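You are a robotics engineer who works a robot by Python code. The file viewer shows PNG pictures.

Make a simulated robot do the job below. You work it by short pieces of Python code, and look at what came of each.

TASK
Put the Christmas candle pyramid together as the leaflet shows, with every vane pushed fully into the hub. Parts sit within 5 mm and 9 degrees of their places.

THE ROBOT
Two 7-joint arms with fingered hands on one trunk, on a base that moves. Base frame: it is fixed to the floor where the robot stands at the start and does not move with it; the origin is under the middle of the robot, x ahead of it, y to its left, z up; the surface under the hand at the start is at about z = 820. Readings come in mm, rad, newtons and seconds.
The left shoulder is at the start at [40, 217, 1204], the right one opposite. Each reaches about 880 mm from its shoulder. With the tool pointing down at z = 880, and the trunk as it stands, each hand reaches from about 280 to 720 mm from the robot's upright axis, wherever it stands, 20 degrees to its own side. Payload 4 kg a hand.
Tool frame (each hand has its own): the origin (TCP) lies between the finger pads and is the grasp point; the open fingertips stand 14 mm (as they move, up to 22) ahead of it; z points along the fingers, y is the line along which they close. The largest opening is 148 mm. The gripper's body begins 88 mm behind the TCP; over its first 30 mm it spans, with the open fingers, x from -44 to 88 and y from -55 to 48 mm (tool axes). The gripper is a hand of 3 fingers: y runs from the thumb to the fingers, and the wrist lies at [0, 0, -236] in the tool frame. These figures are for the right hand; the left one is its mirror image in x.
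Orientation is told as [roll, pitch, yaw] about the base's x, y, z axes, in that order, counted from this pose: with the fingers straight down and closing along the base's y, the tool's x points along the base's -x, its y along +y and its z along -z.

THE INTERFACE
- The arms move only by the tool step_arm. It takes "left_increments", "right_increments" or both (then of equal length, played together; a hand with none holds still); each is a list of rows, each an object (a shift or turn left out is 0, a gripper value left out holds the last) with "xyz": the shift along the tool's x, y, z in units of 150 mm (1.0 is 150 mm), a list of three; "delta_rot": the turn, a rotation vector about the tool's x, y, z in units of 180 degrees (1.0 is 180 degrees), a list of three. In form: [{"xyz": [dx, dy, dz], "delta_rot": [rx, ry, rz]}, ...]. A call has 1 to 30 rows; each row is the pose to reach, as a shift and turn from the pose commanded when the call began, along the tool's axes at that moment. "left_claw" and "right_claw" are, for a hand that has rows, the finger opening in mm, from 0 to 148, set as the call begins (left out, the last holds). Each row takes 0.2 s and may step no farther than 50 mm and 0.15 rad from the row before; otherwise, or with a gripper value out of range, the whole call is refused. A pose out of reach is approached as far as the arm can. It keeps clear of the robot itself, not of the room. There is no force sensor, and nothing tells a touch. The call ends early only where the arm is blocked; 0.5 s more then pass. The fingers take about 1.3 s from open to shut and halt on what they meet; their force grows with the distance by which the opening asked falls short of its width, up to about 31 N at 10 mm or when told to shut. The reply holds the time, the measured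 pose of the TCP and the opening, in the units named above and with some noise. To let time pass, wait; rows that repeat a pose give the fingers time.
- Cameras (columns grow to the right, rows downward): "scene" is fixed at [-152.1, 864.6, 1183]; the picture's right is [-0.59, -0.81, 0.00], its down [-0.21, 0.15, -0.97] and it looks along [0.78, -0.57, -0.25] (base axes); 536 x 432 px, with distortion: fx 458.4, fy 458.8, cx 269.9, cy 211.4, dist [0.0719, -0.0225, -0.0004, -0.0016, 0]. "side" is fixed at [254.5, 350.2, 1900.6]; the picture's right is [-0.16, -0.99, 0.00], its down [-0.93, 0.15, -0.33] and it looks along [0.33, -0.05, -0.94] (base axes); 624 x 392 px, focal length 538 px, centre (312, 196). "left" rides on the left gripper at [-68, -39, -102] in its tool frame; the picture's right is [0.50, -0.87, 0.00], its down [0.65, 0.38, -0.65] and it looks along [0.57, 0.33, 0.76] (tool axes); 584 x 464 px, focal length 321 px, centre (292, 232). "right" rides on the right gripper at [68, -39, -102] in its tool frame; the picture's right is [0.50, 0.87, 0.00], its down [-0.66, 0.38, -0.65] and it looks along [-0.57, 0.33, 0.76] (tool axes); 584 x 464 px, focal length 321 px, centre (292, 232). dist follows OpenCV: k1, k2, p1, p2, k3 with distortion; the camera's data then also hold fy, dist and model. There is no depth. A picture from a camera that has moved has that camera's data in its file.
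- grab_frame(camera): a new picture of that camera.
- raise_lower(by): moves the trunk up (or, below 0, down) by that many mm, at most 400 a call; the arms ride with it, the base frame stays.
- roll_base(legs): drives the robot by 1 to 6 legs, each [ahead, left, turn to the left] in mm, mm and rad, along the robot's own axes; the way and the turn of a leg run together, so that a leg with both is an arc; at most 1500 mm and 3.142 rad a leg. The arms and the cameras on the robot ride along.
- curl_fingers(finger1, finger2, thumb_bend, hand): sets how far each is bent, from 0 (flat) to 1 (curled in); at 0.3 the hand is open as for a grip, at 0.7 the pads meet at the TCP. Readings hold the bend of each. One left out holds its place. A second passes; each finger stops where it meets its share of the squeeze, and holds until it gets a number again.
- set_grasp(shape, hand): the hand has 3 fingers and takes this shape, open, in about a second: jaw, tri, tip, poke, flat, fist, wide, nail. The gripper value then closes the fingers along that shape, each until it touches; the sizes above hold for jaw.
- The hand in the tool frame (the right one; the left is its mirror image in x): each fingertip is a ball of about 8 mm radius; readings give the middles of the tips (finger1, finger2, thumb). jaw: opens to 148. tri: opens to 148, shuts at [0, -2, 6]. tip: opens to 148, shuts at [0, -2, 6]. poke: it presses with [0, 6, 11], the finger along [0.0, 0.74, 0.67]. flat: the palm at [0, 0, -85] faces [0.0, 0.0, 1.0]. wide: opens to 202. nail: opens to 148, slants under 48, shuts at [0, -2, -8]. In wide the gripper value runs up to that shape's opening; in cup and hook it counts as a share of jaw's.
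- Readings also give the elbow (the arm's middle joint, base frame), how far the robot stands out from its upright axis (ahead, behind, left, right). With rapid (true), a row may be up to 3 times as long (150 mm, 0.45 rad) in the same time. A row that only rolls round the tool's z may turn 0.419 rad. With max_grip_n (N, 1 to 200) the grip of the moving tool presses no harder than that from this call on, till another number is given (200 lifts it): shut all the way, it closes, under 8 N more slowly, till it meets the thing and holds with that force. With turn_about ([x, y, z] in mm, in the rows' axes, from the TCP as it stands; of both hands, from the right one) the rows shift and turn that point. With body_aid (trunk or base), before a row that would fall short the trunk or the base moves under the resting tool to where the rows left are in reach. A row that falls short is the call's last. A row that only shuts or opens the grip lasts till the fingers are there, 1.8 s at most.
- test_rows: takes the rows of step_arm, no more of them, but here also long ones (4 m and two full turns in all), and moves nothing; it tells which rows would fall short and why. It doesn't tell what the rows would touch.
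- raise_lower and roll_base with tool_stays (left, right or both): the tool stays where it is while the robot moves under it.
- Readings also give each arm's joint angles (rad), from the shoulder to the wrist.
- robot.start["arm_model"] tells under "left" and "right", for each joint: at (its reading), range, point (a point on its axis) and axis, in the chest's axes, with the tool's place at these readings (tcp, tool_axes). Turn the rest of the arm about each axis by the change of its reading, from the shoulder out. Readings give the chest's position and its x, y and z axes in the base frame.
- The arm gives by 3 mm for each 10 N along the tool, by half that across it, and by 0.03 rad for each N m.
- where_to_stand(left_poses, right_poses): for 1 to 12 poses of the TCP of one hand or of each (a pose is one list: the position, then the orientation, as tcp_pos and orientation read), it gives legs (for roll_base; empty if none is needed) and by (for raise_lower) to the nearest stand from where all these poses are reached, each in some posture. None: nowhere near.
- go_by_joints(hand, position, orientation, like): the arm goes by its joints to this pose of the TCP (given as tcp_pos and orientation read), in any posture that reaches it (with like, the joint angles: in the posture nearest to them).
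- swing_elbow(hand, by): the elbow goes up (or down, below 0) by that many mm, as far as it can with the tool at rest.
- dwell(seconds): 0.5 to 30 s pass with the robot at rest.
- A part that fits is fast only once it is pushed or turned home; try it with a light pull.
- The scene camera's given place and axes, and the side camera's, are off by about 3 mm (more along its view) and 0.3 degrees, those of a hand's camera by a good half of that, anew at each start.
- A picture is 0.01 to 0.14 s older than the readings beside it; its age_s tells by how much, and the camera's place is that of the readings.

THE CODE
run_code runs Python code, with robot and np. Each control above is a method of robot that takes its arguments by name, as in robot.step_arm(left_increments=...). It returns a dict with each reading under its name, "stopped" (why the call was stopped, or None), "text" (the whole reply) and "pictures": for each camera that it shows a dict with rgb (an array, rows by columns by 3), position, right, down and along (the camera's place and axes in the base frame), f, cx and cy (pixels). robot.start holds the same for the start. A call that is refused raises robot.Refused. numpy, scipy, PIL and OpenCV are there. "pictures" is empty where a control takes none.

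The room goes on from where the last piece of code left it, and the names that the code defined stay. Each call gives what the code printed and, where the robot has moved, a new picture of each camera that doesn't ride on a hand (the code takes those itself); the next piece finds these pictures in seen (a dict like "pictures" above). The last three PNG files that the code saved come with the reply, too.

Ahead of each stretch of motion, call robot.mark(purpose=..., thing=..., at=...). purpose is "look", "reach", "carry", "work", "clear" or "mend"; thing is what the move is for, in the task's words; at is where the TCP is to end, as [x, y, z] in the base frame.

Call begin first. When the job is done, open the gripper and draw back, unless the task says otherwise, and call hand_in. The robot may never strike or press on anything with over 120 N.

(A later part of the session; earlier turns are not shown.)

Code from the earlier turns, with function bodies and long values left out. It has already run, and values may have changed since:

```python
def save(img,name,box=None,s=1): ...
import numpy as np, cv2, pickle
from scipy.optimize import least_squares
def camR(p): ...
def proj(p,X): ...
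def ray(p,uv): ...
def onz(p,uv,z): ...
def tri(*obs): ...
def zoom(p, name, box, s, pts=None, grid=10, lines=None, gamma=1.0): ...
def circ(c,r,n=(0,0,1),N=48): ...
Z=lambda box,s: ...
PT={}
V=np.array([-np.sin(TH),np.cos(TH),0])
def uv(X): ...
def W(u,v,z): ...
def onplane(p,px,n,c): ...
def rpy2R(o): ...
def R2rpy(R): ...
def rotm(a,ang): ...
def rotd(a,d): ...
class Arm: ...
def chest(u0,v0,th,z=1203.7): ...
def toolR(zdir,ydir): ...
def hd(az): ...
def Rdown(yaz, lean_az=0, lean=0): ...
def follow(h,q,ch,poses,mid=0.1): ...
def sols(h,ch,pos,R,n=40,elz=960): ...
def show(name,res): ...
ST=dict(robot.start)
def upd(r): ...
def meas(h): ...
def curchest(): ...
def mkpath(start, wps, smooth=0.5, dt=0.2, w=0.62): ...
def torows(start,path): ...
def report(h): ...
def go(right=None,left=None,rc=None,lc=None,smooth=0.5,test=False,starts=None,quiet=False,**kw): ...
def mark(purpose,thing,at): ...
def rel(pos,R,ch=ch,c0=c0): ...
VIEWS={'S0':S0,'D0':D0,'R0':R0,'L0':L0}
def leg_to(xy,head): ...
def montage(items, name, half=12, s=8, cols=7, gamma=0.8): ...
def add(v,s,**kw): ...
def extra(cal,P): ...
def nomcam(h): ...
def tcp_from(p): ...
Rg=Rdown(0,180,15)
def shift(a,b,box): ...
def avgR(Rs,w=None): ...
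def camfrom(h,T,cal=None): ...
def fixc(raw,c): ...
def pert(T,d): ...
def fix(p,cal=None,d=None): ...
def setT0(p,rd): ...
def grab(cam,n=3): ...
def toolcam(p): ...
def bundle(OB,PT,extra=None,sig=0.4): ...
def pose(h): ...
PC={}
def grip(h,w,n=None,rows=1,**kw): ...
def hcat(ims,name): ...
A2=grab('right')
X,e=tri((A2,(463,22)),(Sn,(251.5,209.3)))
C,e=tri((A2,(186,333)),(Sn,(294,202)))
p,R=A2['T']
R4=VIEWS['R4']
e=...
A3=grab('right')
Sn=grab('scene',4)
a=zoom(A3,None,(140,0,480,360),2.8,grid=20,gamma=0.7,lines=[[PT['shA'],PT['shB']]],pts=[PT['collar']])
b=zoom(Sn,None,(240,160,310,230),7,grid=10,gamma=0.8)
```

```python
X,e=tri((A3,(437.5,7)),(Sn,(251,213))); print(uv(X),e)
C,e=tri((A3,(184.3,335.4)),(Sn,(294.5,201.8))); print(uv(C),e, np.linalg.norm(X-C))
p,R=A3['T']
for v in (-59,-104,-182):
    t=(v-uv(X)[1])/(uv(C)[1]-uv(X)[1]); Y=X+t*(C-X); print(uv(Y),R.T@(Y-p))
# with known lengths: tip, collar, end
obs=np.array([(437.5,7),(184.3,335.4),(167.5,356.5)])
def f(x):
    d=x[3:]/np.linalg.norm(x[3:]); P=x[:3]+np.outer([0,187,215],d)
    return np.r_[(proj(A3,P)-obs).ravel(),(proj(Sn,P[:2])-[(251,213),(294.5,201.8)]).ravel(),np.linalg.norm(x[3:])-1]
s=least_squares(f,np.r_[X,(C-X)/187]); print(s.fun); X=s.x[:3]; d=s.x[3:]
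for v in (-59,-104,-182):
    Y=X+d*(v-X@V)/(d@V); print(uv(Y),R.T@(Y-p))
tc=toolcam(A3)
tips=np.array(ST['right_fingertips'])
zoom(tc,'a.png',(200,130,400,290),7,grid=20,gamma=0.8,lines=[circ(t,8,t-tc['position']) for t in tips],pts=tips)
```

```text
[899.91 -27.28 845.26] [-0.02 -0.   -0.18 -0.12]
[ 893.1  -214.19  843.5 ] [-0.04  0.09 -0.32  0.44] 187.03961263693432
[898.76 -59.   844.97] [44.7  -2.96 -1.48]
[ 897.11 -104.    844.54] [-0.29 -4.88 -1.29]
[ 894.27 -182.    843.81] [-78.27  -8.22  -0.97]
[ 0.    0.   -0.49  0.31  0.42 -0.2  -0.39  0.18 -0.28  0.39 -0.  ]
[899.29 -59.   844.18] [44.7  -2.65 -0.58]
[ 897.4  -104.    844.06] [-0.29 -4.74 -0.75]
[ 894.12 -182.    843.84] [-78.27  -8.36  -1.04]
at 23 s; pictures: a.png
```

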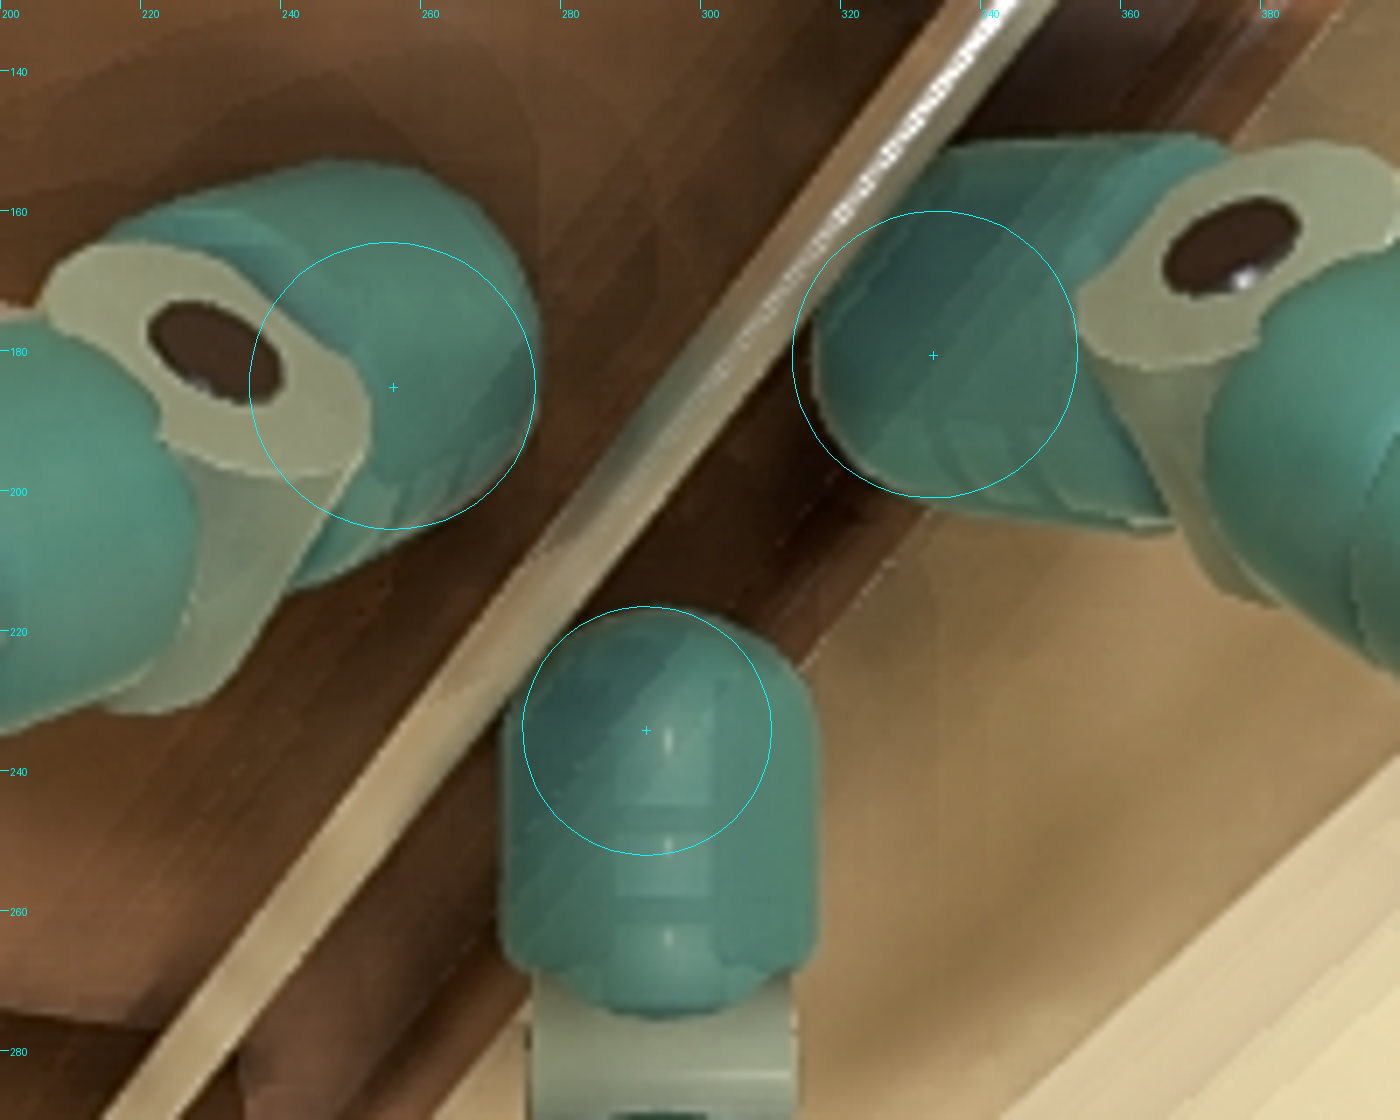

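```python
Y=X+d*(-104-X@V)/(d@V)
Rn=R@rotm([0,0,1],0.046)
Pn=Y-Rn@np.array([0,-2.8,4.8])
print(uv(Pn-p))
PC[('right',ST['time'])]=A3['T']
go(right=[(Pn,Rn,30)],smooth=0.3,max_grip_n=6)
A4=grab('right'); p4,R4_=A4['T']; print(R4_.T@(Y-p4),R4_.T@d)
zoom(A4,'a.png',(140,0,480,380),3.4,grid=20,gamma=0.7,lines=[[X,X+215*d]])
```

```text
[-3.31 -0.4   4.86]
right uv [ 897.47 -103.81  850.11] xyz [898.98  89.76 850.11] z [ 0.25 -0.   -0.97] y [ 0.97 -0.05  0.25] w 20.4 q [ 1.21  0.94 -1.28  0.44 -2.01  1.32  2.72] el [ 564.  -47. 1139.] t 24.8
  miss [-1.39  0.29  0.7 ] rot deg [ 0.23  0.41 -0.25] rows 3
[-0.26 -1.58  5.84] [-1.    0.   -0.01]
at 25 s; pictures: scene, side, a.png
```

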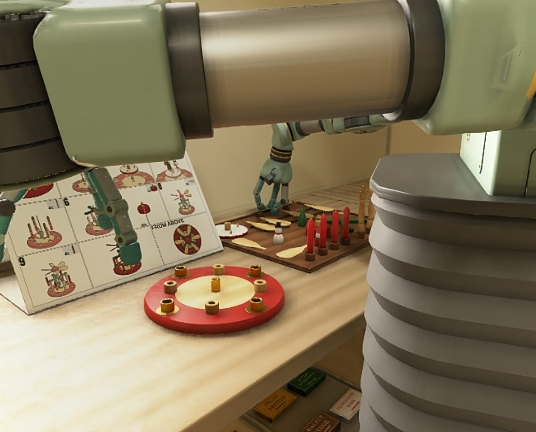

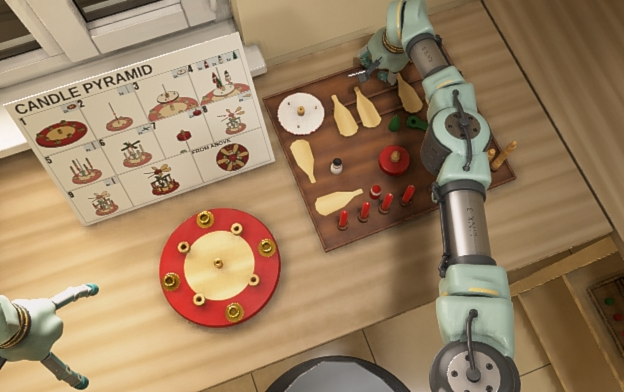

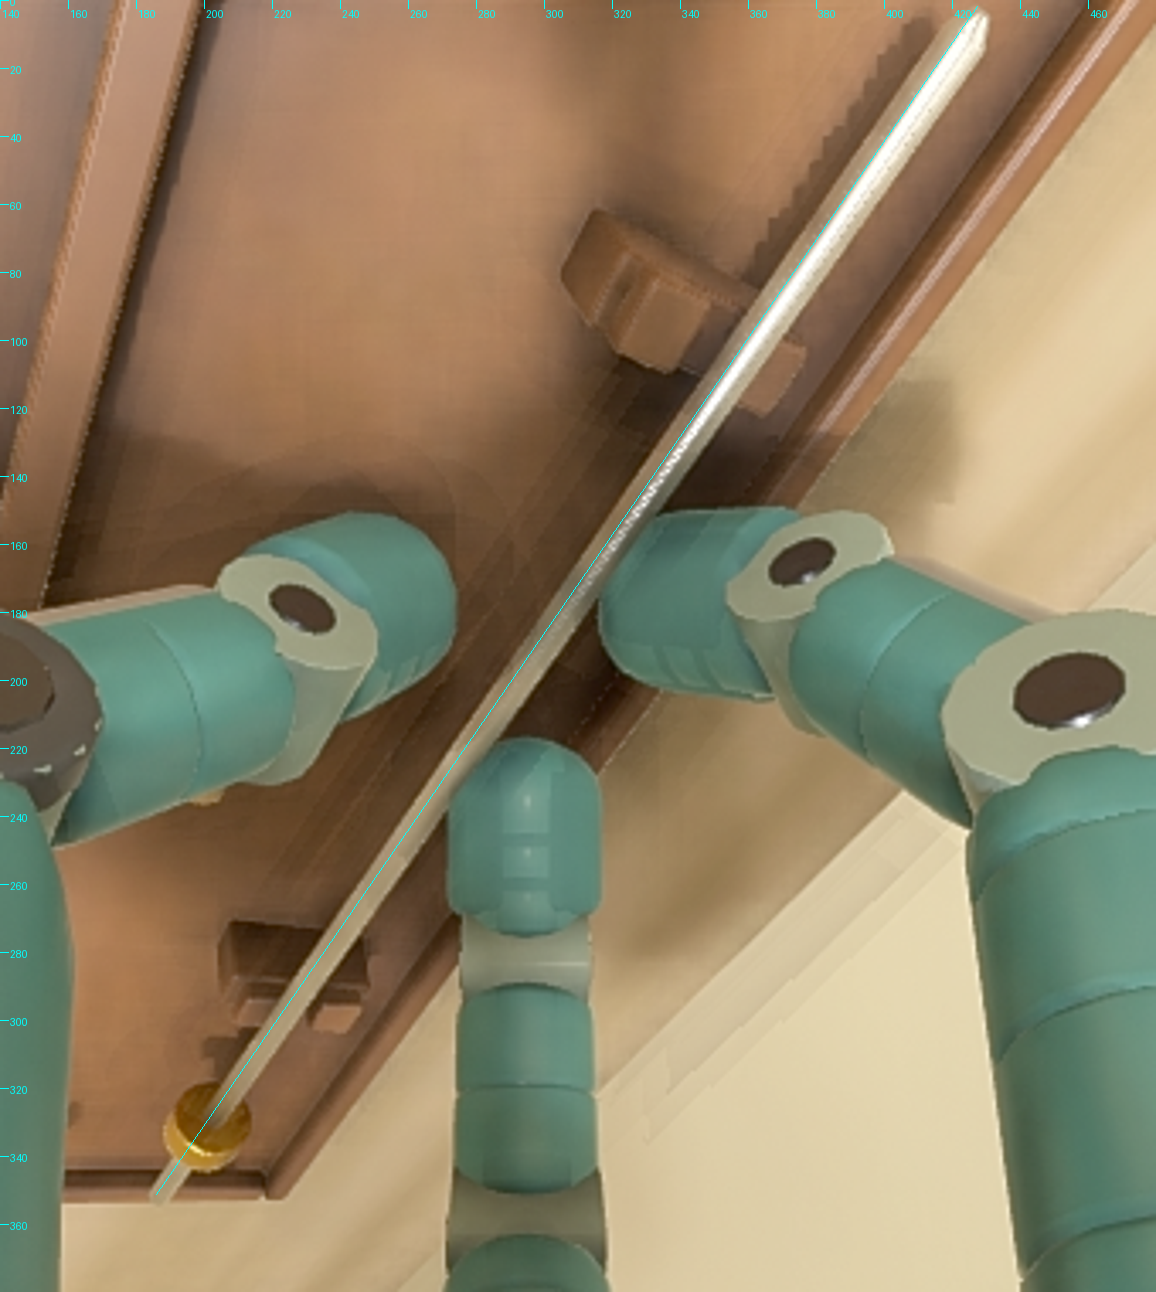

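```python
def curl(h,**kw):
    r=upd(robot.curl_fingers(hand=h,**kw)); print(h,'width',ST[h+'_width'],'tips',ST[h+'_fingertips'],'bend',ST[h+'_bend'],'t',ST['time']); return r
mark('reach','shaft',Pn)
r=curl('right',thumb_bend=0.72)
A5=grab('right')
zoom(A5,'a.png',(140,0,480,380),3.4,grid=20,gamma=0.7,lines=[[X,X+215*d]])
```

```text
right width 8.7 tips [[15.8, 9.8, 6.0], [-16.0, 9.7, 6.4], [0.1, -6.6, 6.3]] bend [0.64, 0.64, 0.7] t 26.2
at 26 s; pictures: scene, side, a.png
```

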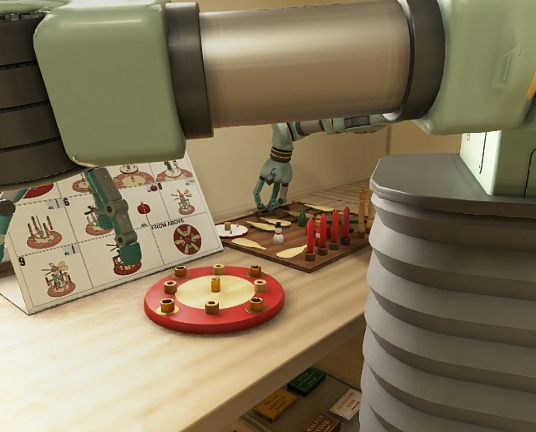

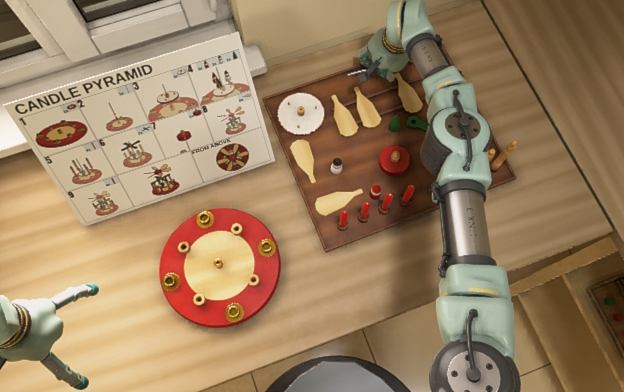

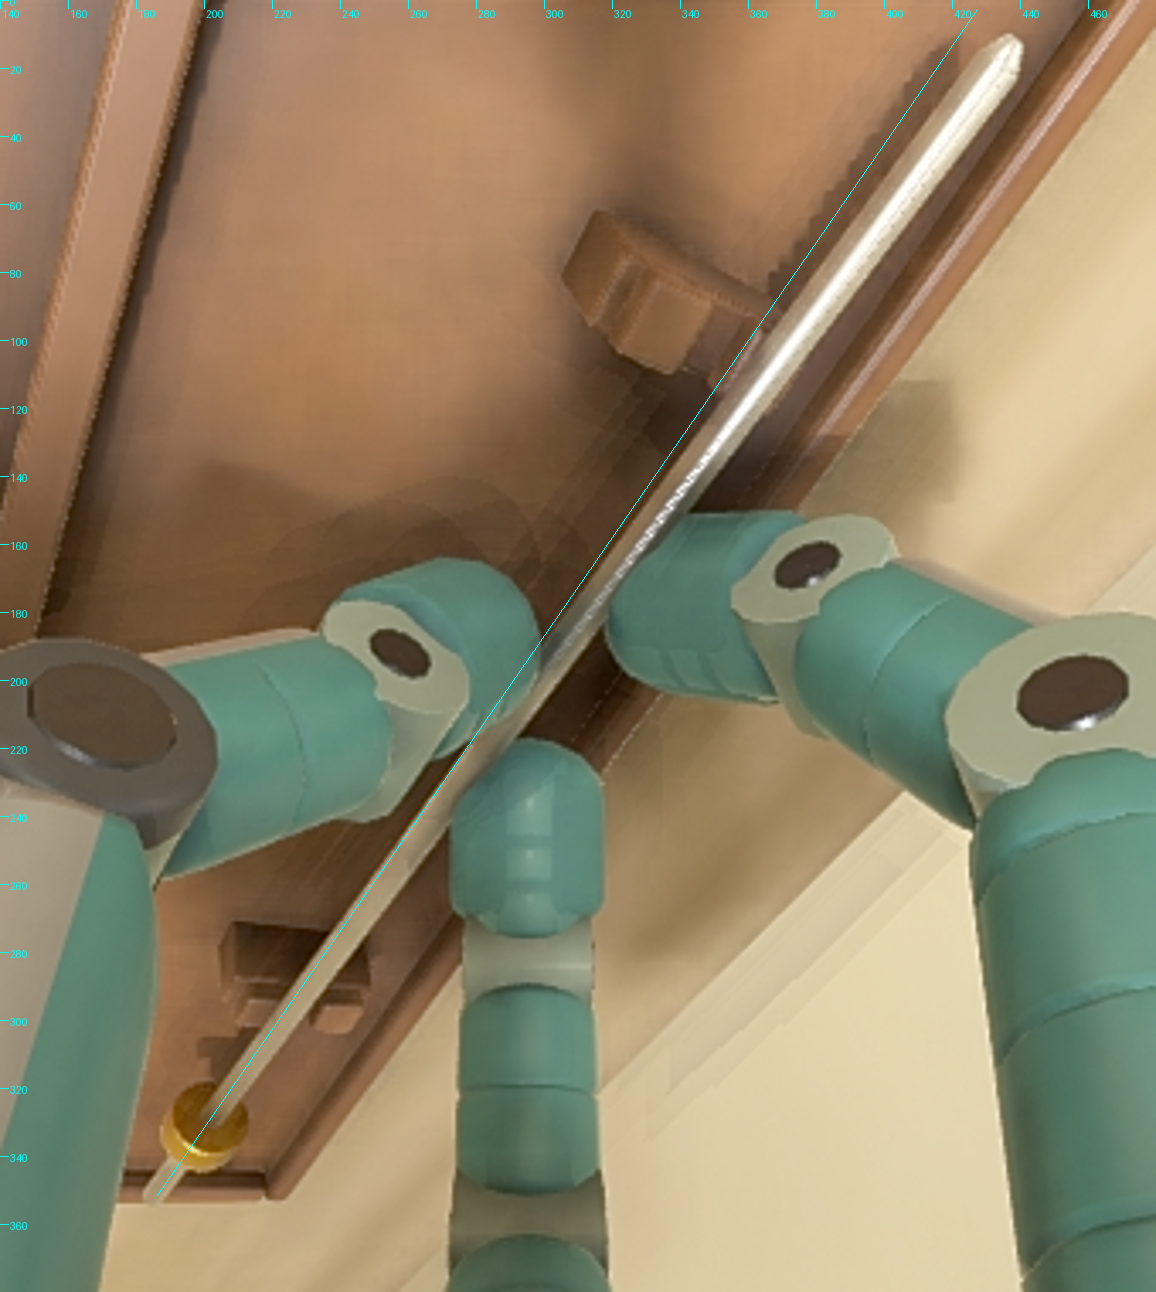

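```python
p,R=pose('right')
mark('carry','shaft',W(597,377,985))
go(right=[(p+W(-4,0,16),R,30)],smooth=0.4)
A6=grab('right'); Sn=grab('scene',4); print(ST['right_width'],ST['right_fingertips'])
a=zoom(A6,None,(140,0,480,380),2.7,grid=20,gamma=0.7); b=zoom(Sn,None,(240,160,310,230),7,grid=10,gamma=0.8)
hcat([a,b],'a.png')
```

```text
right uv [ 894.48 -103.77  865.32] xyz [896.05  89.17 865.32] z [ 0.25 -0.   -0.97] y [ 0.97 -0.05  0.25] w 8.6 q [ 1.22  1.   -1.29  0.58 -2.04  1.35  2.8 ] el [ 557.  -70. 1146.] t 28.4
  miss [ 1.1  -0.16 -0.61] rot deg [-0.01 -0.03 -0.05] rows 5
8.6 [[15.8, 9.8, 6.0], [-17.4, 11.2, 6.7], [-0.3, -6.5, 4.3]]
at 28 s; pictures: scene, side, a.png
```

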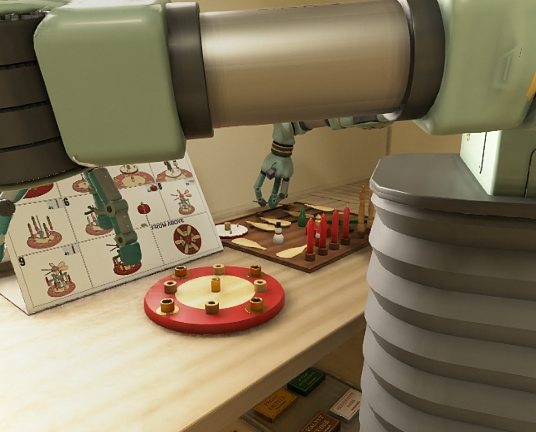

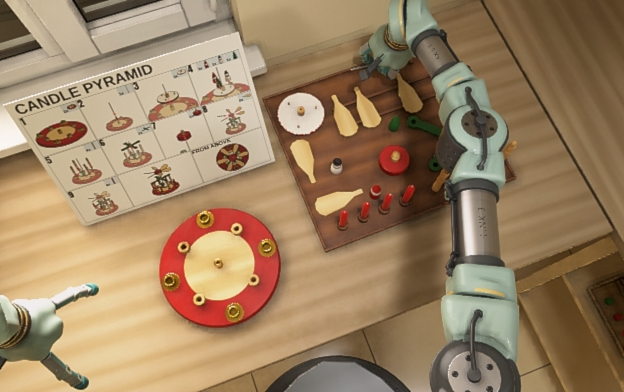

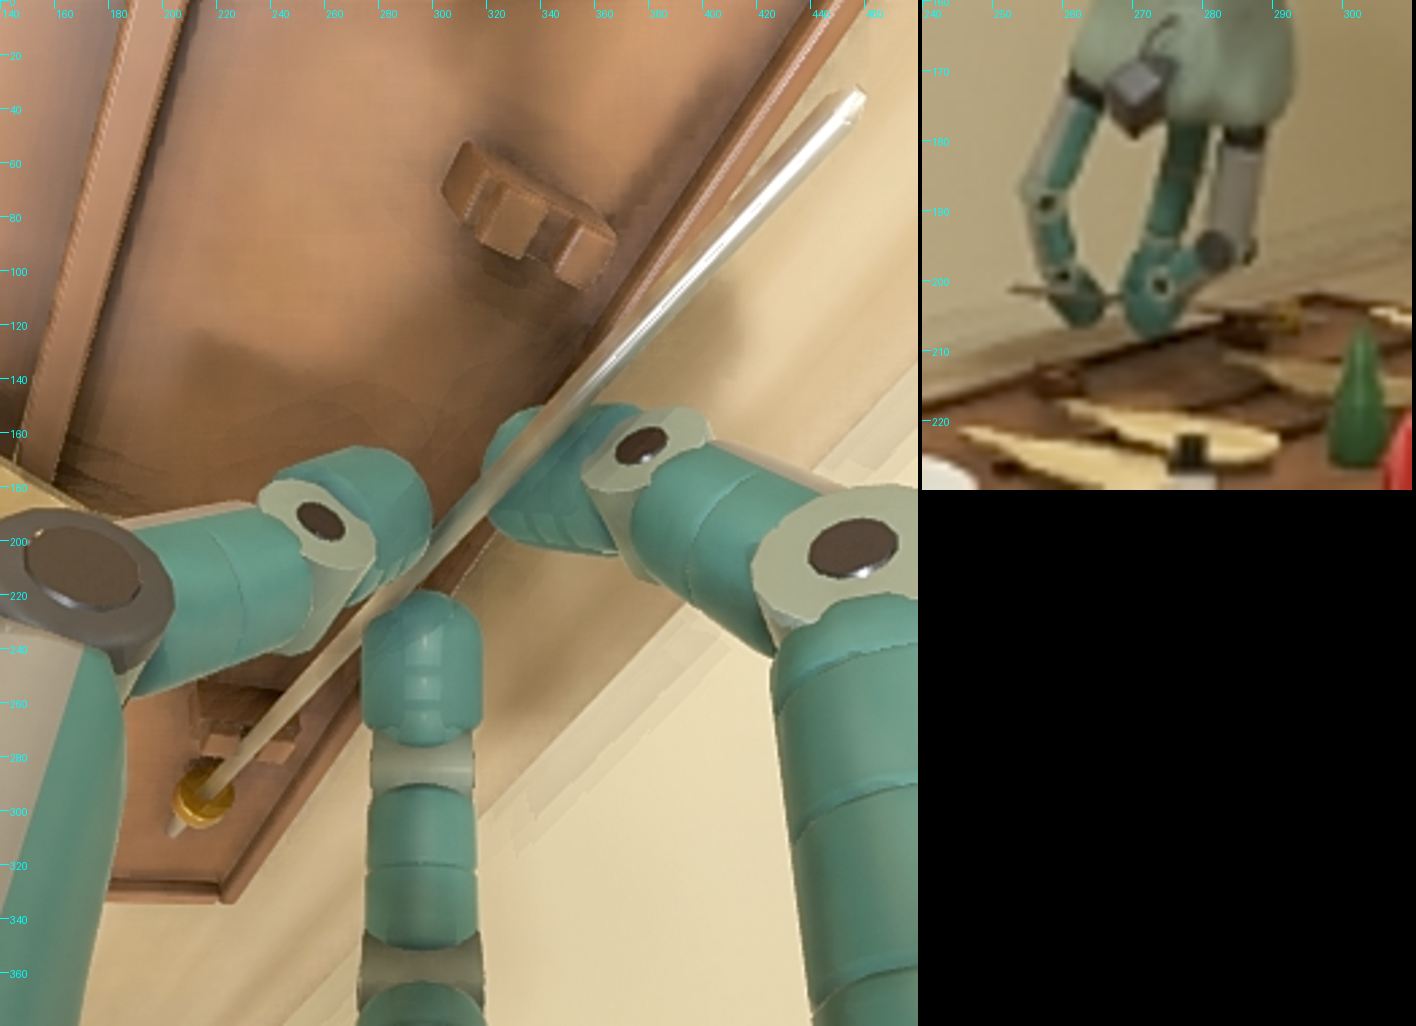

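```python
Ln=grab('left',4); Dn=grab('side',4)
def fitrod(obs,X0,d0):
    def f(x):
        d=x[3:]/np.linalg.norm(x[3:]); r=[np.linalg.norm(x[3:])-1]
        for p,s,q,sg in obs: r+=list((proj(p,x[:3]+s*d)[0]-q)/sg)
        return np.array(r)
    s=least_squares(f,np.r_[X0,d0]); print('res',s.fun[1:]); return s.x[:3],s.x[3:]/np.linalg.norm(s.x[3:])
X6,d6=fitrod([(A6,0,(459,34),1),(A6,187,(215.3,295.5),1),(A6,215,(203.5,308),1),(Sn,0,(252.7,201.2),.5),(Sn,187,(292.3,205.2),.5)],X,d)
print(uv(X6),uv(X6+187*d6),uv(X6+215*d6))
p,R=A6['T']; xt=R.T@(X6-p); dt=R.T@d6; print(xt,dt)
for t in ST['right_fingertips']:
    t=np.array(t); c=xt+dt*((t-xt)@dt); print(t,c,c-t,np.linalg.norm(c-t))
a=zoom(Ln,None,(160,420,240,464),9,grid=10,gamma=0.8,pts=[X6,X6+187*d6,X6+215*d6]); b=zoom(Dn,None,(335,40,400,90),9,grid=10,gamma=0.8,pts=[X6]); hcat([a,b],'a.png')
```

```text
res [-0.22 -0.   -0.04 -0.33 -0.24  0.04 -0.89 -0.65 -0.76 -0.75]
[896.61 -29.98 880.02] [ 899.64 -211.38  834.67] [ 900.09 -238.54  827.88]
[ 73.95   2.28 -13.81] [-0.97  0.    0.24]
[15.8  9.8  6. ] [14.53  2.3   0.9 ] [-1.27 -7.5  -5.1 ] 9.160706408801781
[-17.4  11.2   6.7] [-16.91   2.31   8.69] [ 0.49 -8.89  1.99] 9.124115545460251
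[-0.3 -6.5  4.3] [-0.23  2.3   4.56] [0.07 8.8  0.26] 8.80603661075633
at 28 s; pictures: a.png
```

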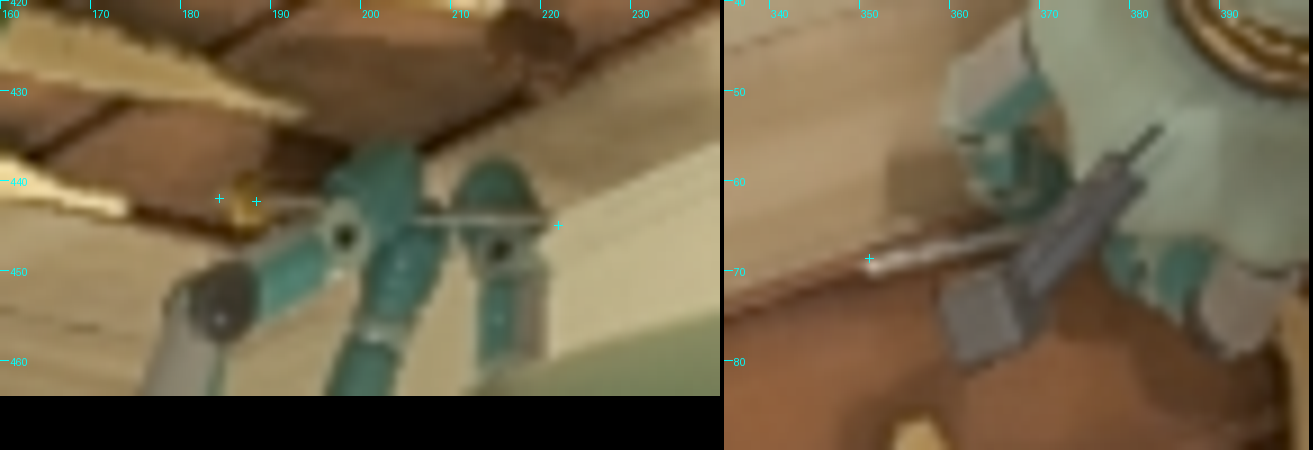

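```python
E=X6+215*d6; gt=np.array([-0.2,2.3,4.6]); G=p+R@gt; Lv=np.linalg.norm(G-E); print(Lv)
R6=R.copy(); yax=R6[:,1]; r0=(G-E)/Lv
def stage(db,g,Lv=Lv,gt=gt):
    # rod raised by db about the tool's y, tool turned back by g
    Gn=E+Lv*(rotd(yax,db)@r0); Rn=rotd(yax,-g)@R6; return Gn-Rn@gt,Rn
for db,g in((11,0),(30,12),(50,24)):
    Pn,Rn=stage(db,g); print(uv(Pn),uv(Rn[:,2]),Rn.T@(rotd(yax,db)@r0))
r=go(right=[stage(11,0),stage(20,6),stage(30,12),stage(40,18),stage(50,24)],test=True)
go(right=[(*stage(5,0),25),(*stage(10,0),25)],smooth=0.4)
A7=grab('right'); Sn=grab('scene',4); print(ST['right_width'],ST['right_fingertips'])
a=zoom(A7,None,(140,0,540,380),2.4,grid=20,gamma=0.7); b=zoom(Sn,None,(240,150,310,220),7,grid=10,gamma=0.8)
hcat([a,b],'a.png')
```

```text
138.5987315240064
[ 887.75 -112.53  889.48] [ 0.25 -0.   -0.97] [ 0.91 -0.   -0.42]
[ 877.12 -137.33  925.62] [ 0.24 -0.21 -0.95] [ 0.56 -0.   -0.83]
[ 868.3  -175.23  952.35] [ 0.21 -0.41 -0.89] [ 0.04 -0.   -1.  ]
7 rows: every row is in reach
right fingertips at the last pose, as now bent (base frame): [[895.0, 28.0, 943.0], [898.0, -2.0, 955.0], [879.0, 11.0, 946.0]]
right uv [ 887.74 -111.02  887.32] xyz [891.01  80.64 887.32] z [ 0.25 -0.   -0.97] y [ 0.97 -0.05  0.25] w 7.7 q [ 1.25  1.06 -1.31  0.68 -2.06  1.4   2.82] el [ 549.  -91. 1159.] t 30.3
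  miss [-0.61  0.52 -0.04] rot deg [0.04 0.06 0.11] rows 7
7.7 [[15.8, 9.8, 6.0], [-17.3, 9.9, 5.5], [-1.0, -6.2, 4.1]]
at 30 s; pictures: scene, side, a.png
```

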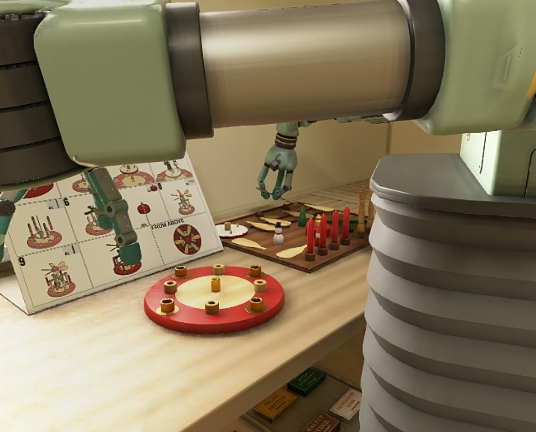

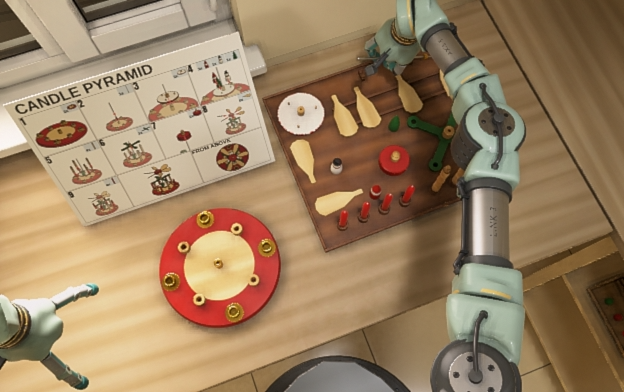

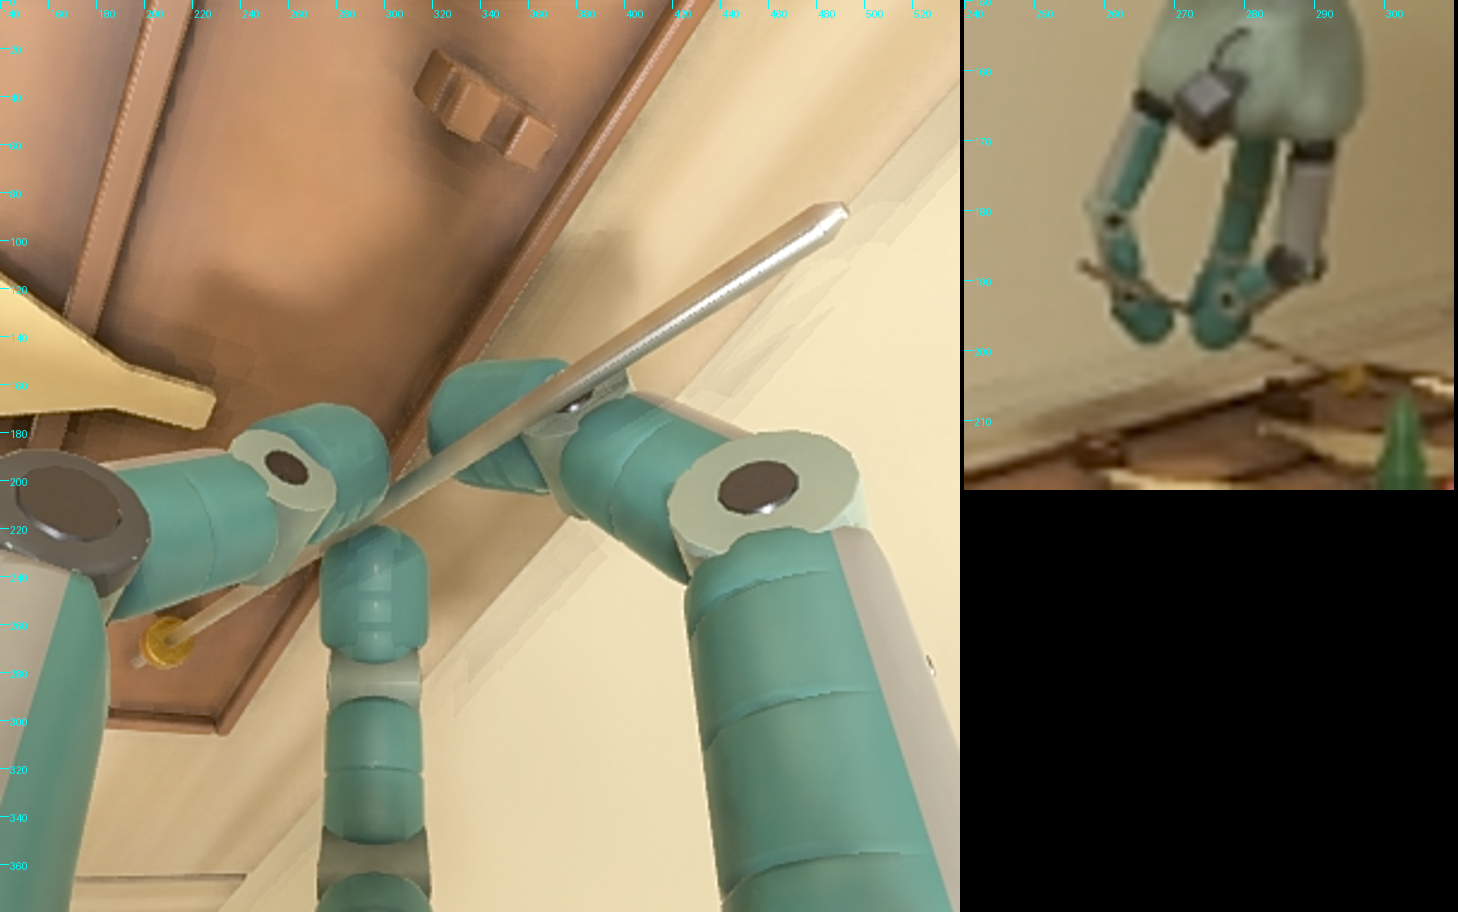

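```python
X7,d7=fitrod([(A7,0,(492,86),1),(A7,187,(208.7,267.2),1),(A7,215,(195.5,275.5),1),(Sn,0,(256.2,187.3),.5),(Sn,187,(295.3,204),.5)],X6,d6)
def rodinfo(A,X,d):
    print('top',uv(X),'end',uv(X+215*d))
    p,R=A['T']; xt=R.T@(X-p); dt=R.T@d; print('tool',xt,dt,'alpha',np.degrees(np.arcsin(dt[2])).round(1))
    e1=np.array([0,1.,0]); e1-=dt*(e1@dt); e1/=np.linalg.norm(e1); e2=np.cross(e1,dt)
    for t in ST['right_fingertips']:
        t=np.array(t); s=(t-xt)@dt; c=xt+dt*s; print(t,'s',s.round(1),'tip rel rod (y,z)',((t-c)@e1).round(1),((t-c)@e2).round(1),np.linalg.norm(c-t).round(1))
rodinfo(A7,X7,d7)
```

```text
res [-0.07 -0.02 -0.35  0.13  0.23 -0.11 -0.4  -0.26 -0.28 -0.05]
top [893.35 -42.   917.66] end [ 886.23 -237.14  827.69]
tool [ 69.52   9.9  -28.  ] [-0.91 -0.1   0.4 ] alpha 23.4
[15.8  9.8  6. ] s 62.5 tip rel rod (y,z) 5.9 9.7 11.4
[-17.3   9.9   5.5] s 92.6 tip rel rod (y,z) 8.9 -3.9 9.7
[-1.  -6.2  4.1] s 78.7 tip rel rod (y,z) -8.6 1.3 8.7
at 30 s; pictures: none, as the robot has not moved
```

```python
E=X7+215*d7; p,R=A7['T']; G=p+R@gt; Lv=np.linalg.norm(G-E); r0=(G-E)/Lv; R6=R.copy(); yax=R6[:,1]
def stage(db,g):
    Gn=E+Lv*(rotd(yax,db)@r0); Rn=rotd(yax,-g)@R6; return Gn-Rn@gt,Rn
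go(right=[(*stage(5,2),30)],smooth=0.3,quiet=True)
curl('right',finger1=0.655,finger2=0.655,thumb_bend=0.705)
go(right=[(*stage(10,5),30)],smooth=0.3)
curl('right',finger1=0.668,finger2=0.668)
A8=grab('right'); Sn=grab('scene',4)
a=zoom(A8,None,(140,0,540,380),2.4,grid=20,gamma=0.7); b=zoom(Sn,None,(245,145,315,215),7,grid=10,gamma=0.8)
hcat([a,b],'a.png')
```

```text
right width 8.0 tips [[14.8, 9.2, 5.7], [-15.3, 9.2, 6.6], [0.3, -7.9, 6.0]] bend [0.65, 0.65, 0.7] t 32.5
right uv [ 881.6  -121.64  908.62] xyz [887.28  68.96 908.62] z [ 0.25 -0.09 -0.96] y [ 0.97 -0.04  0.25] w 7.9 q [ 1.3   1.11 -1.36  0.8  -2.17  1.45  2.92] el [ 538. -103. 1171.] t 33.6
  miss [-0.35  0.05  0.97] rot deg [ 0.13 -0.18  0.09] rows 4
right width 5.8 tips [[13.1, 8.3, 5.8], [-12.3, 8.3, 5.9], [0.3, -7.9, 6.0]] bend [0.66, 0.66, 0.7] t 34.5
at 35 s; pictures: scene, side, a.png
```

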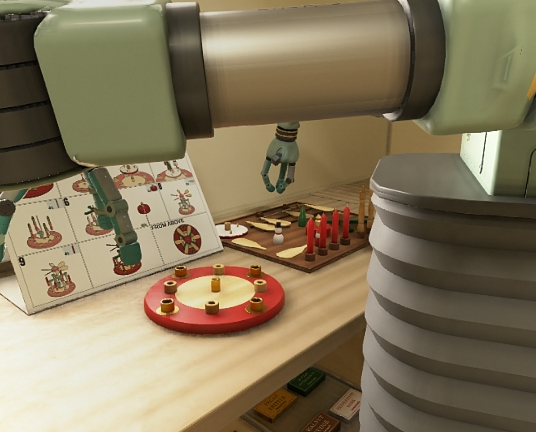

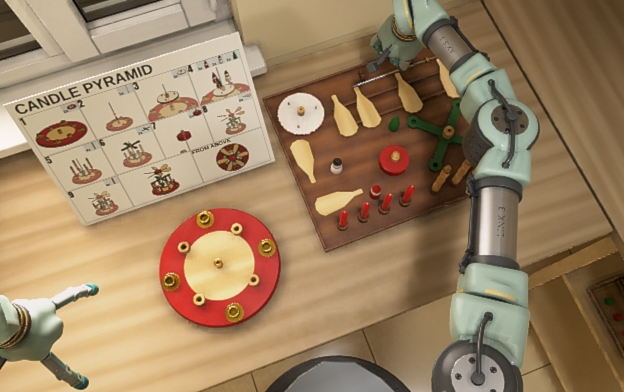

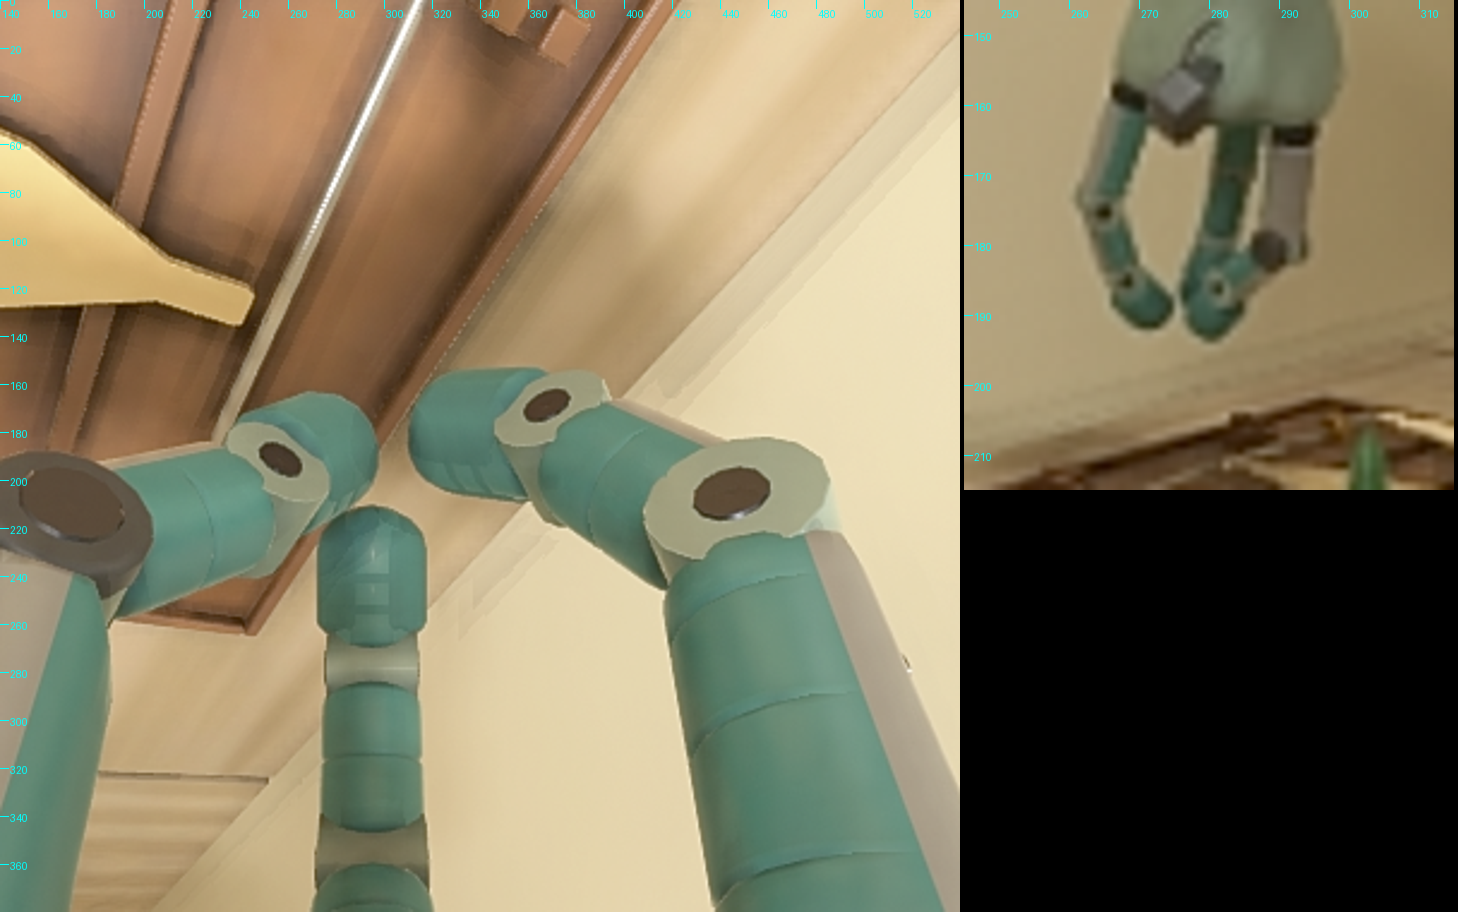

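```python
Dn=grab('side',4); Ln=grab('left',4)
zoom(Dn,'a.png',(320,35,480,135),8,grid=10,gamma=0.8,pts=[PT[k] for k in('v1','v2','v3','v4')])
a=zoom(Sn,None,(230,190,340,235),12,grid=10,gamma=0.7,pts=[PT[k] for k in('v1','v2','v3','v4')]); a.save('b.png')
zoom(Ln,'c.png',(140,390,260,464),11,grid=10,gamma=0.8,pts=[PT[k] for k in('v1','v2','v3','v4')])
```

```text
at 35 s; pictures: a.png, b.png, c.png
```

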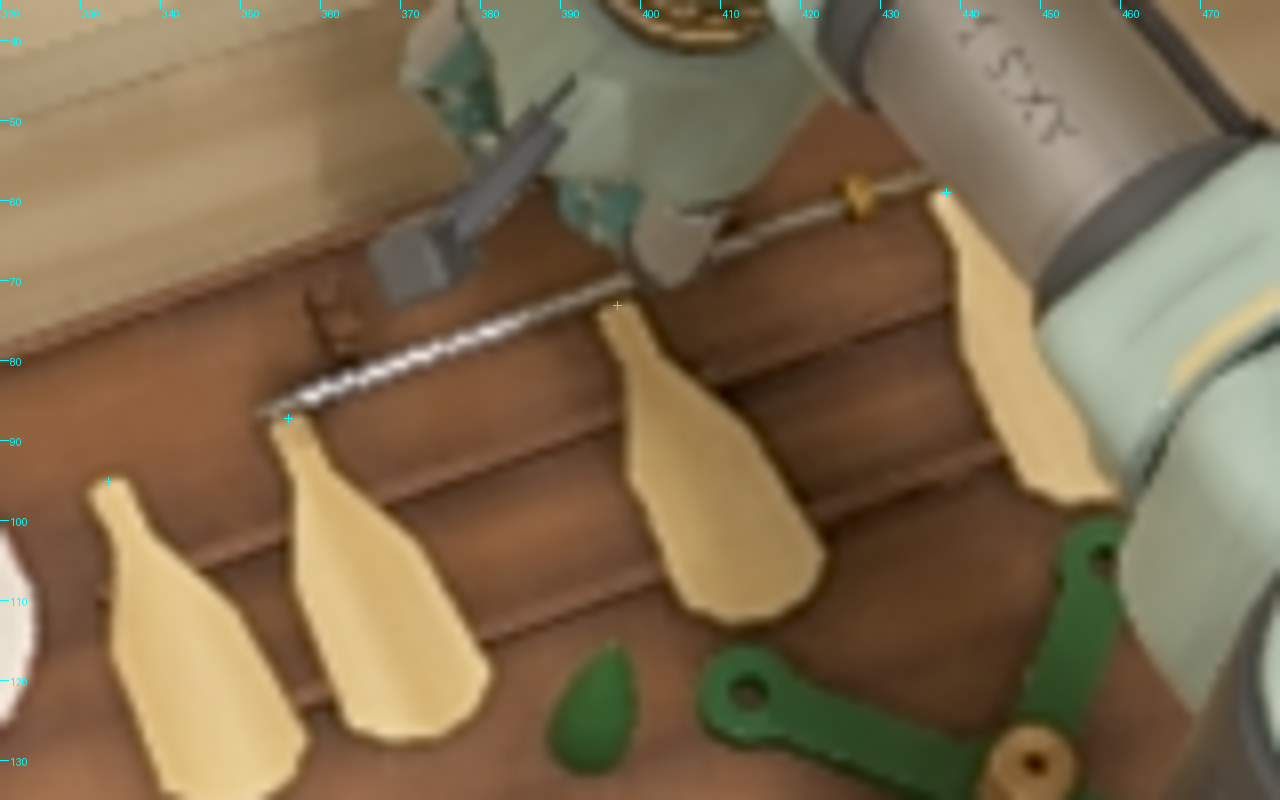

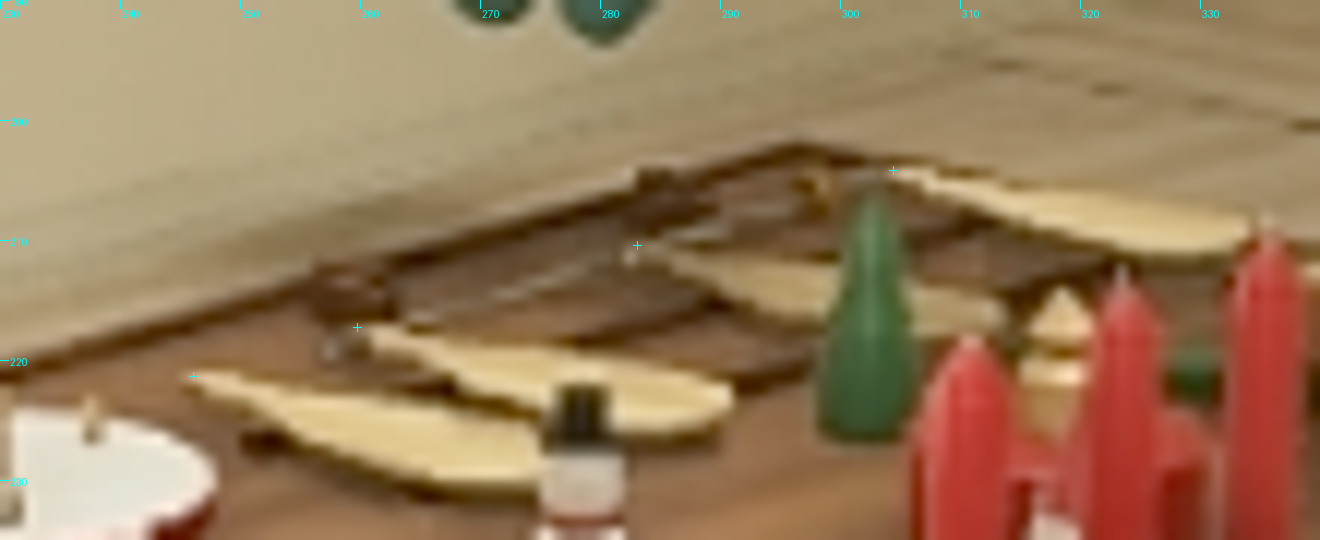

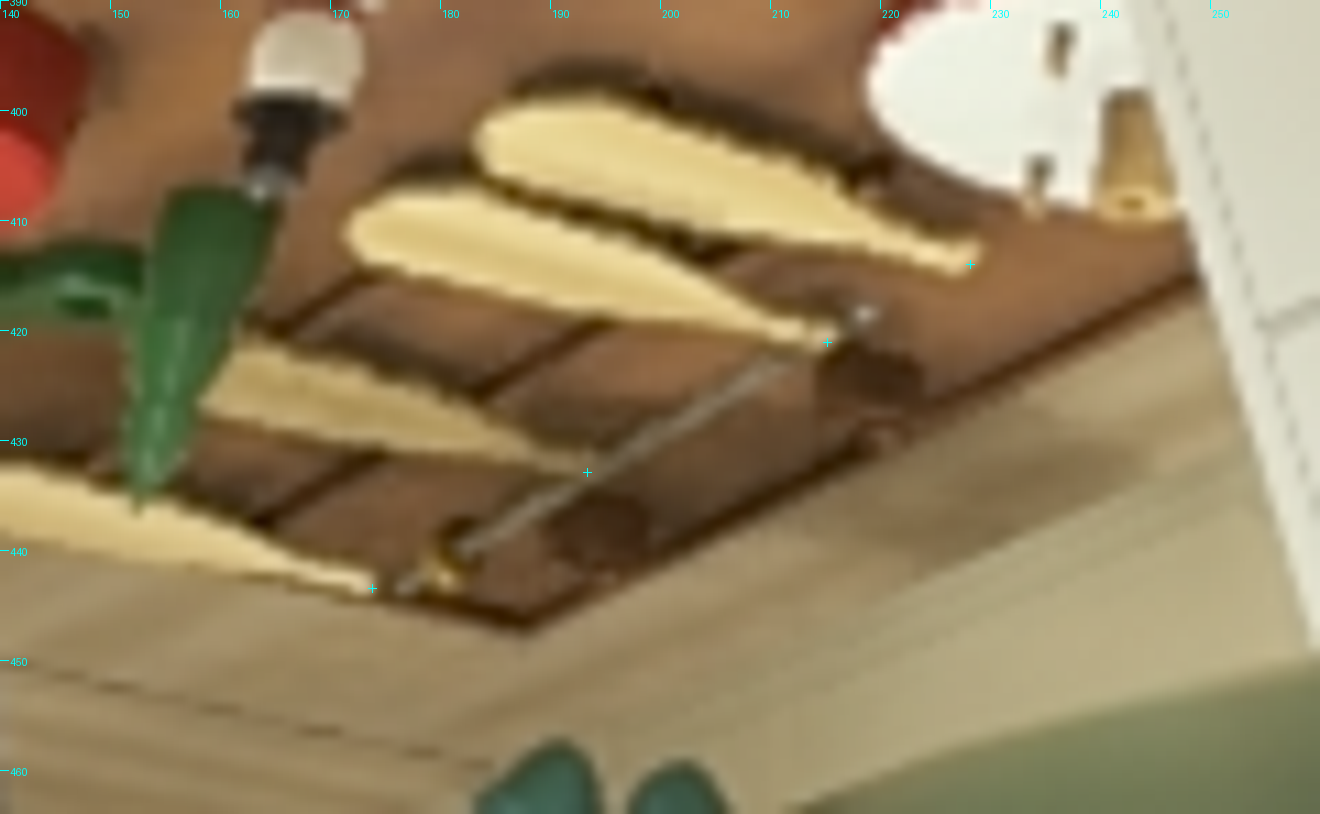

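```python
X9,d9=fitrod([(Dn,0,(352.3,86.5),1),(Dn,187,(427.3,59.4),1),(Ln,0,(218.5,418.3),1),(Ln,187,(180.7,441.3),1),(Ln,215,(176,443.3),1),(Sn,187,(298,205.7),1)],W(881,-30,828),-V)
print(uv(X9),uv(X9+187*d9),uv(X9+215*d9))
for z in (829,830,831): print([uv(onz(A8,q,z)) for q in [(311.5,0),(275,85),(233,180)]])
mark('mend','shaft',W(884,-100,835))
r=upd(robot.set_grasp(shape='nail',hand='right')); print(ST['right_fingertips'],ST['right_bend'],ST['right_width'])
Rn=Rdown(0,180,7)
r=go(right=[(W(880,-100,880),Rn,80),(W(884,-100,835),Rn,60)],test=True)
```

```text
res [ 0.5   0.45  0.24  0.45  0.59  0.36  0.34 -0.32  0.05  0.6  -0.15  0.1 ]
[879.27 -30.52 830.37] [ 881.   -217.48  833.57] [ 881.25 -245.48  834.05]
[array([879.86, -69.64, 829.  ]), array([ 881.3 , -110.61,  829.  ]), array([ 882.98, -179.92,  829.  ])]
[array([879.5 , -69.49, 830.  ]), array([ 880.94, -110.21,  830.  ]), array([ 882.61, -179.1 ,  830.  ])]
[array([879.15, -69.35, 831.  ]), array([ 880.58, -109.81,  831.  ]), array([ 882.24, -178.28,  831.  ])]
[[70.2, 40.0, 6.1], [-69.9, 39.6, 7.1], [0.4, -80.0, 6.9]] [0.31, 0.31, 0.32] 140.4
9 rows: right hand would fall short: row 5, 6, 7, 8, 9 (row 5: the arm is stretched; short by 12.0 mm and 0.017 rad; the last pose is in reach with the trunk moved by -100.0 mm; with body_aid the robot looks for a place from which the rows are in reach)
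right fingertips at the last pose, as now bent (base frame): [[911.0, 169.0, 833.0], [940.0, 31.0, 833.0], [807.0, 74.0, 818.0]]
at 36 s; pictures: scene, side
```

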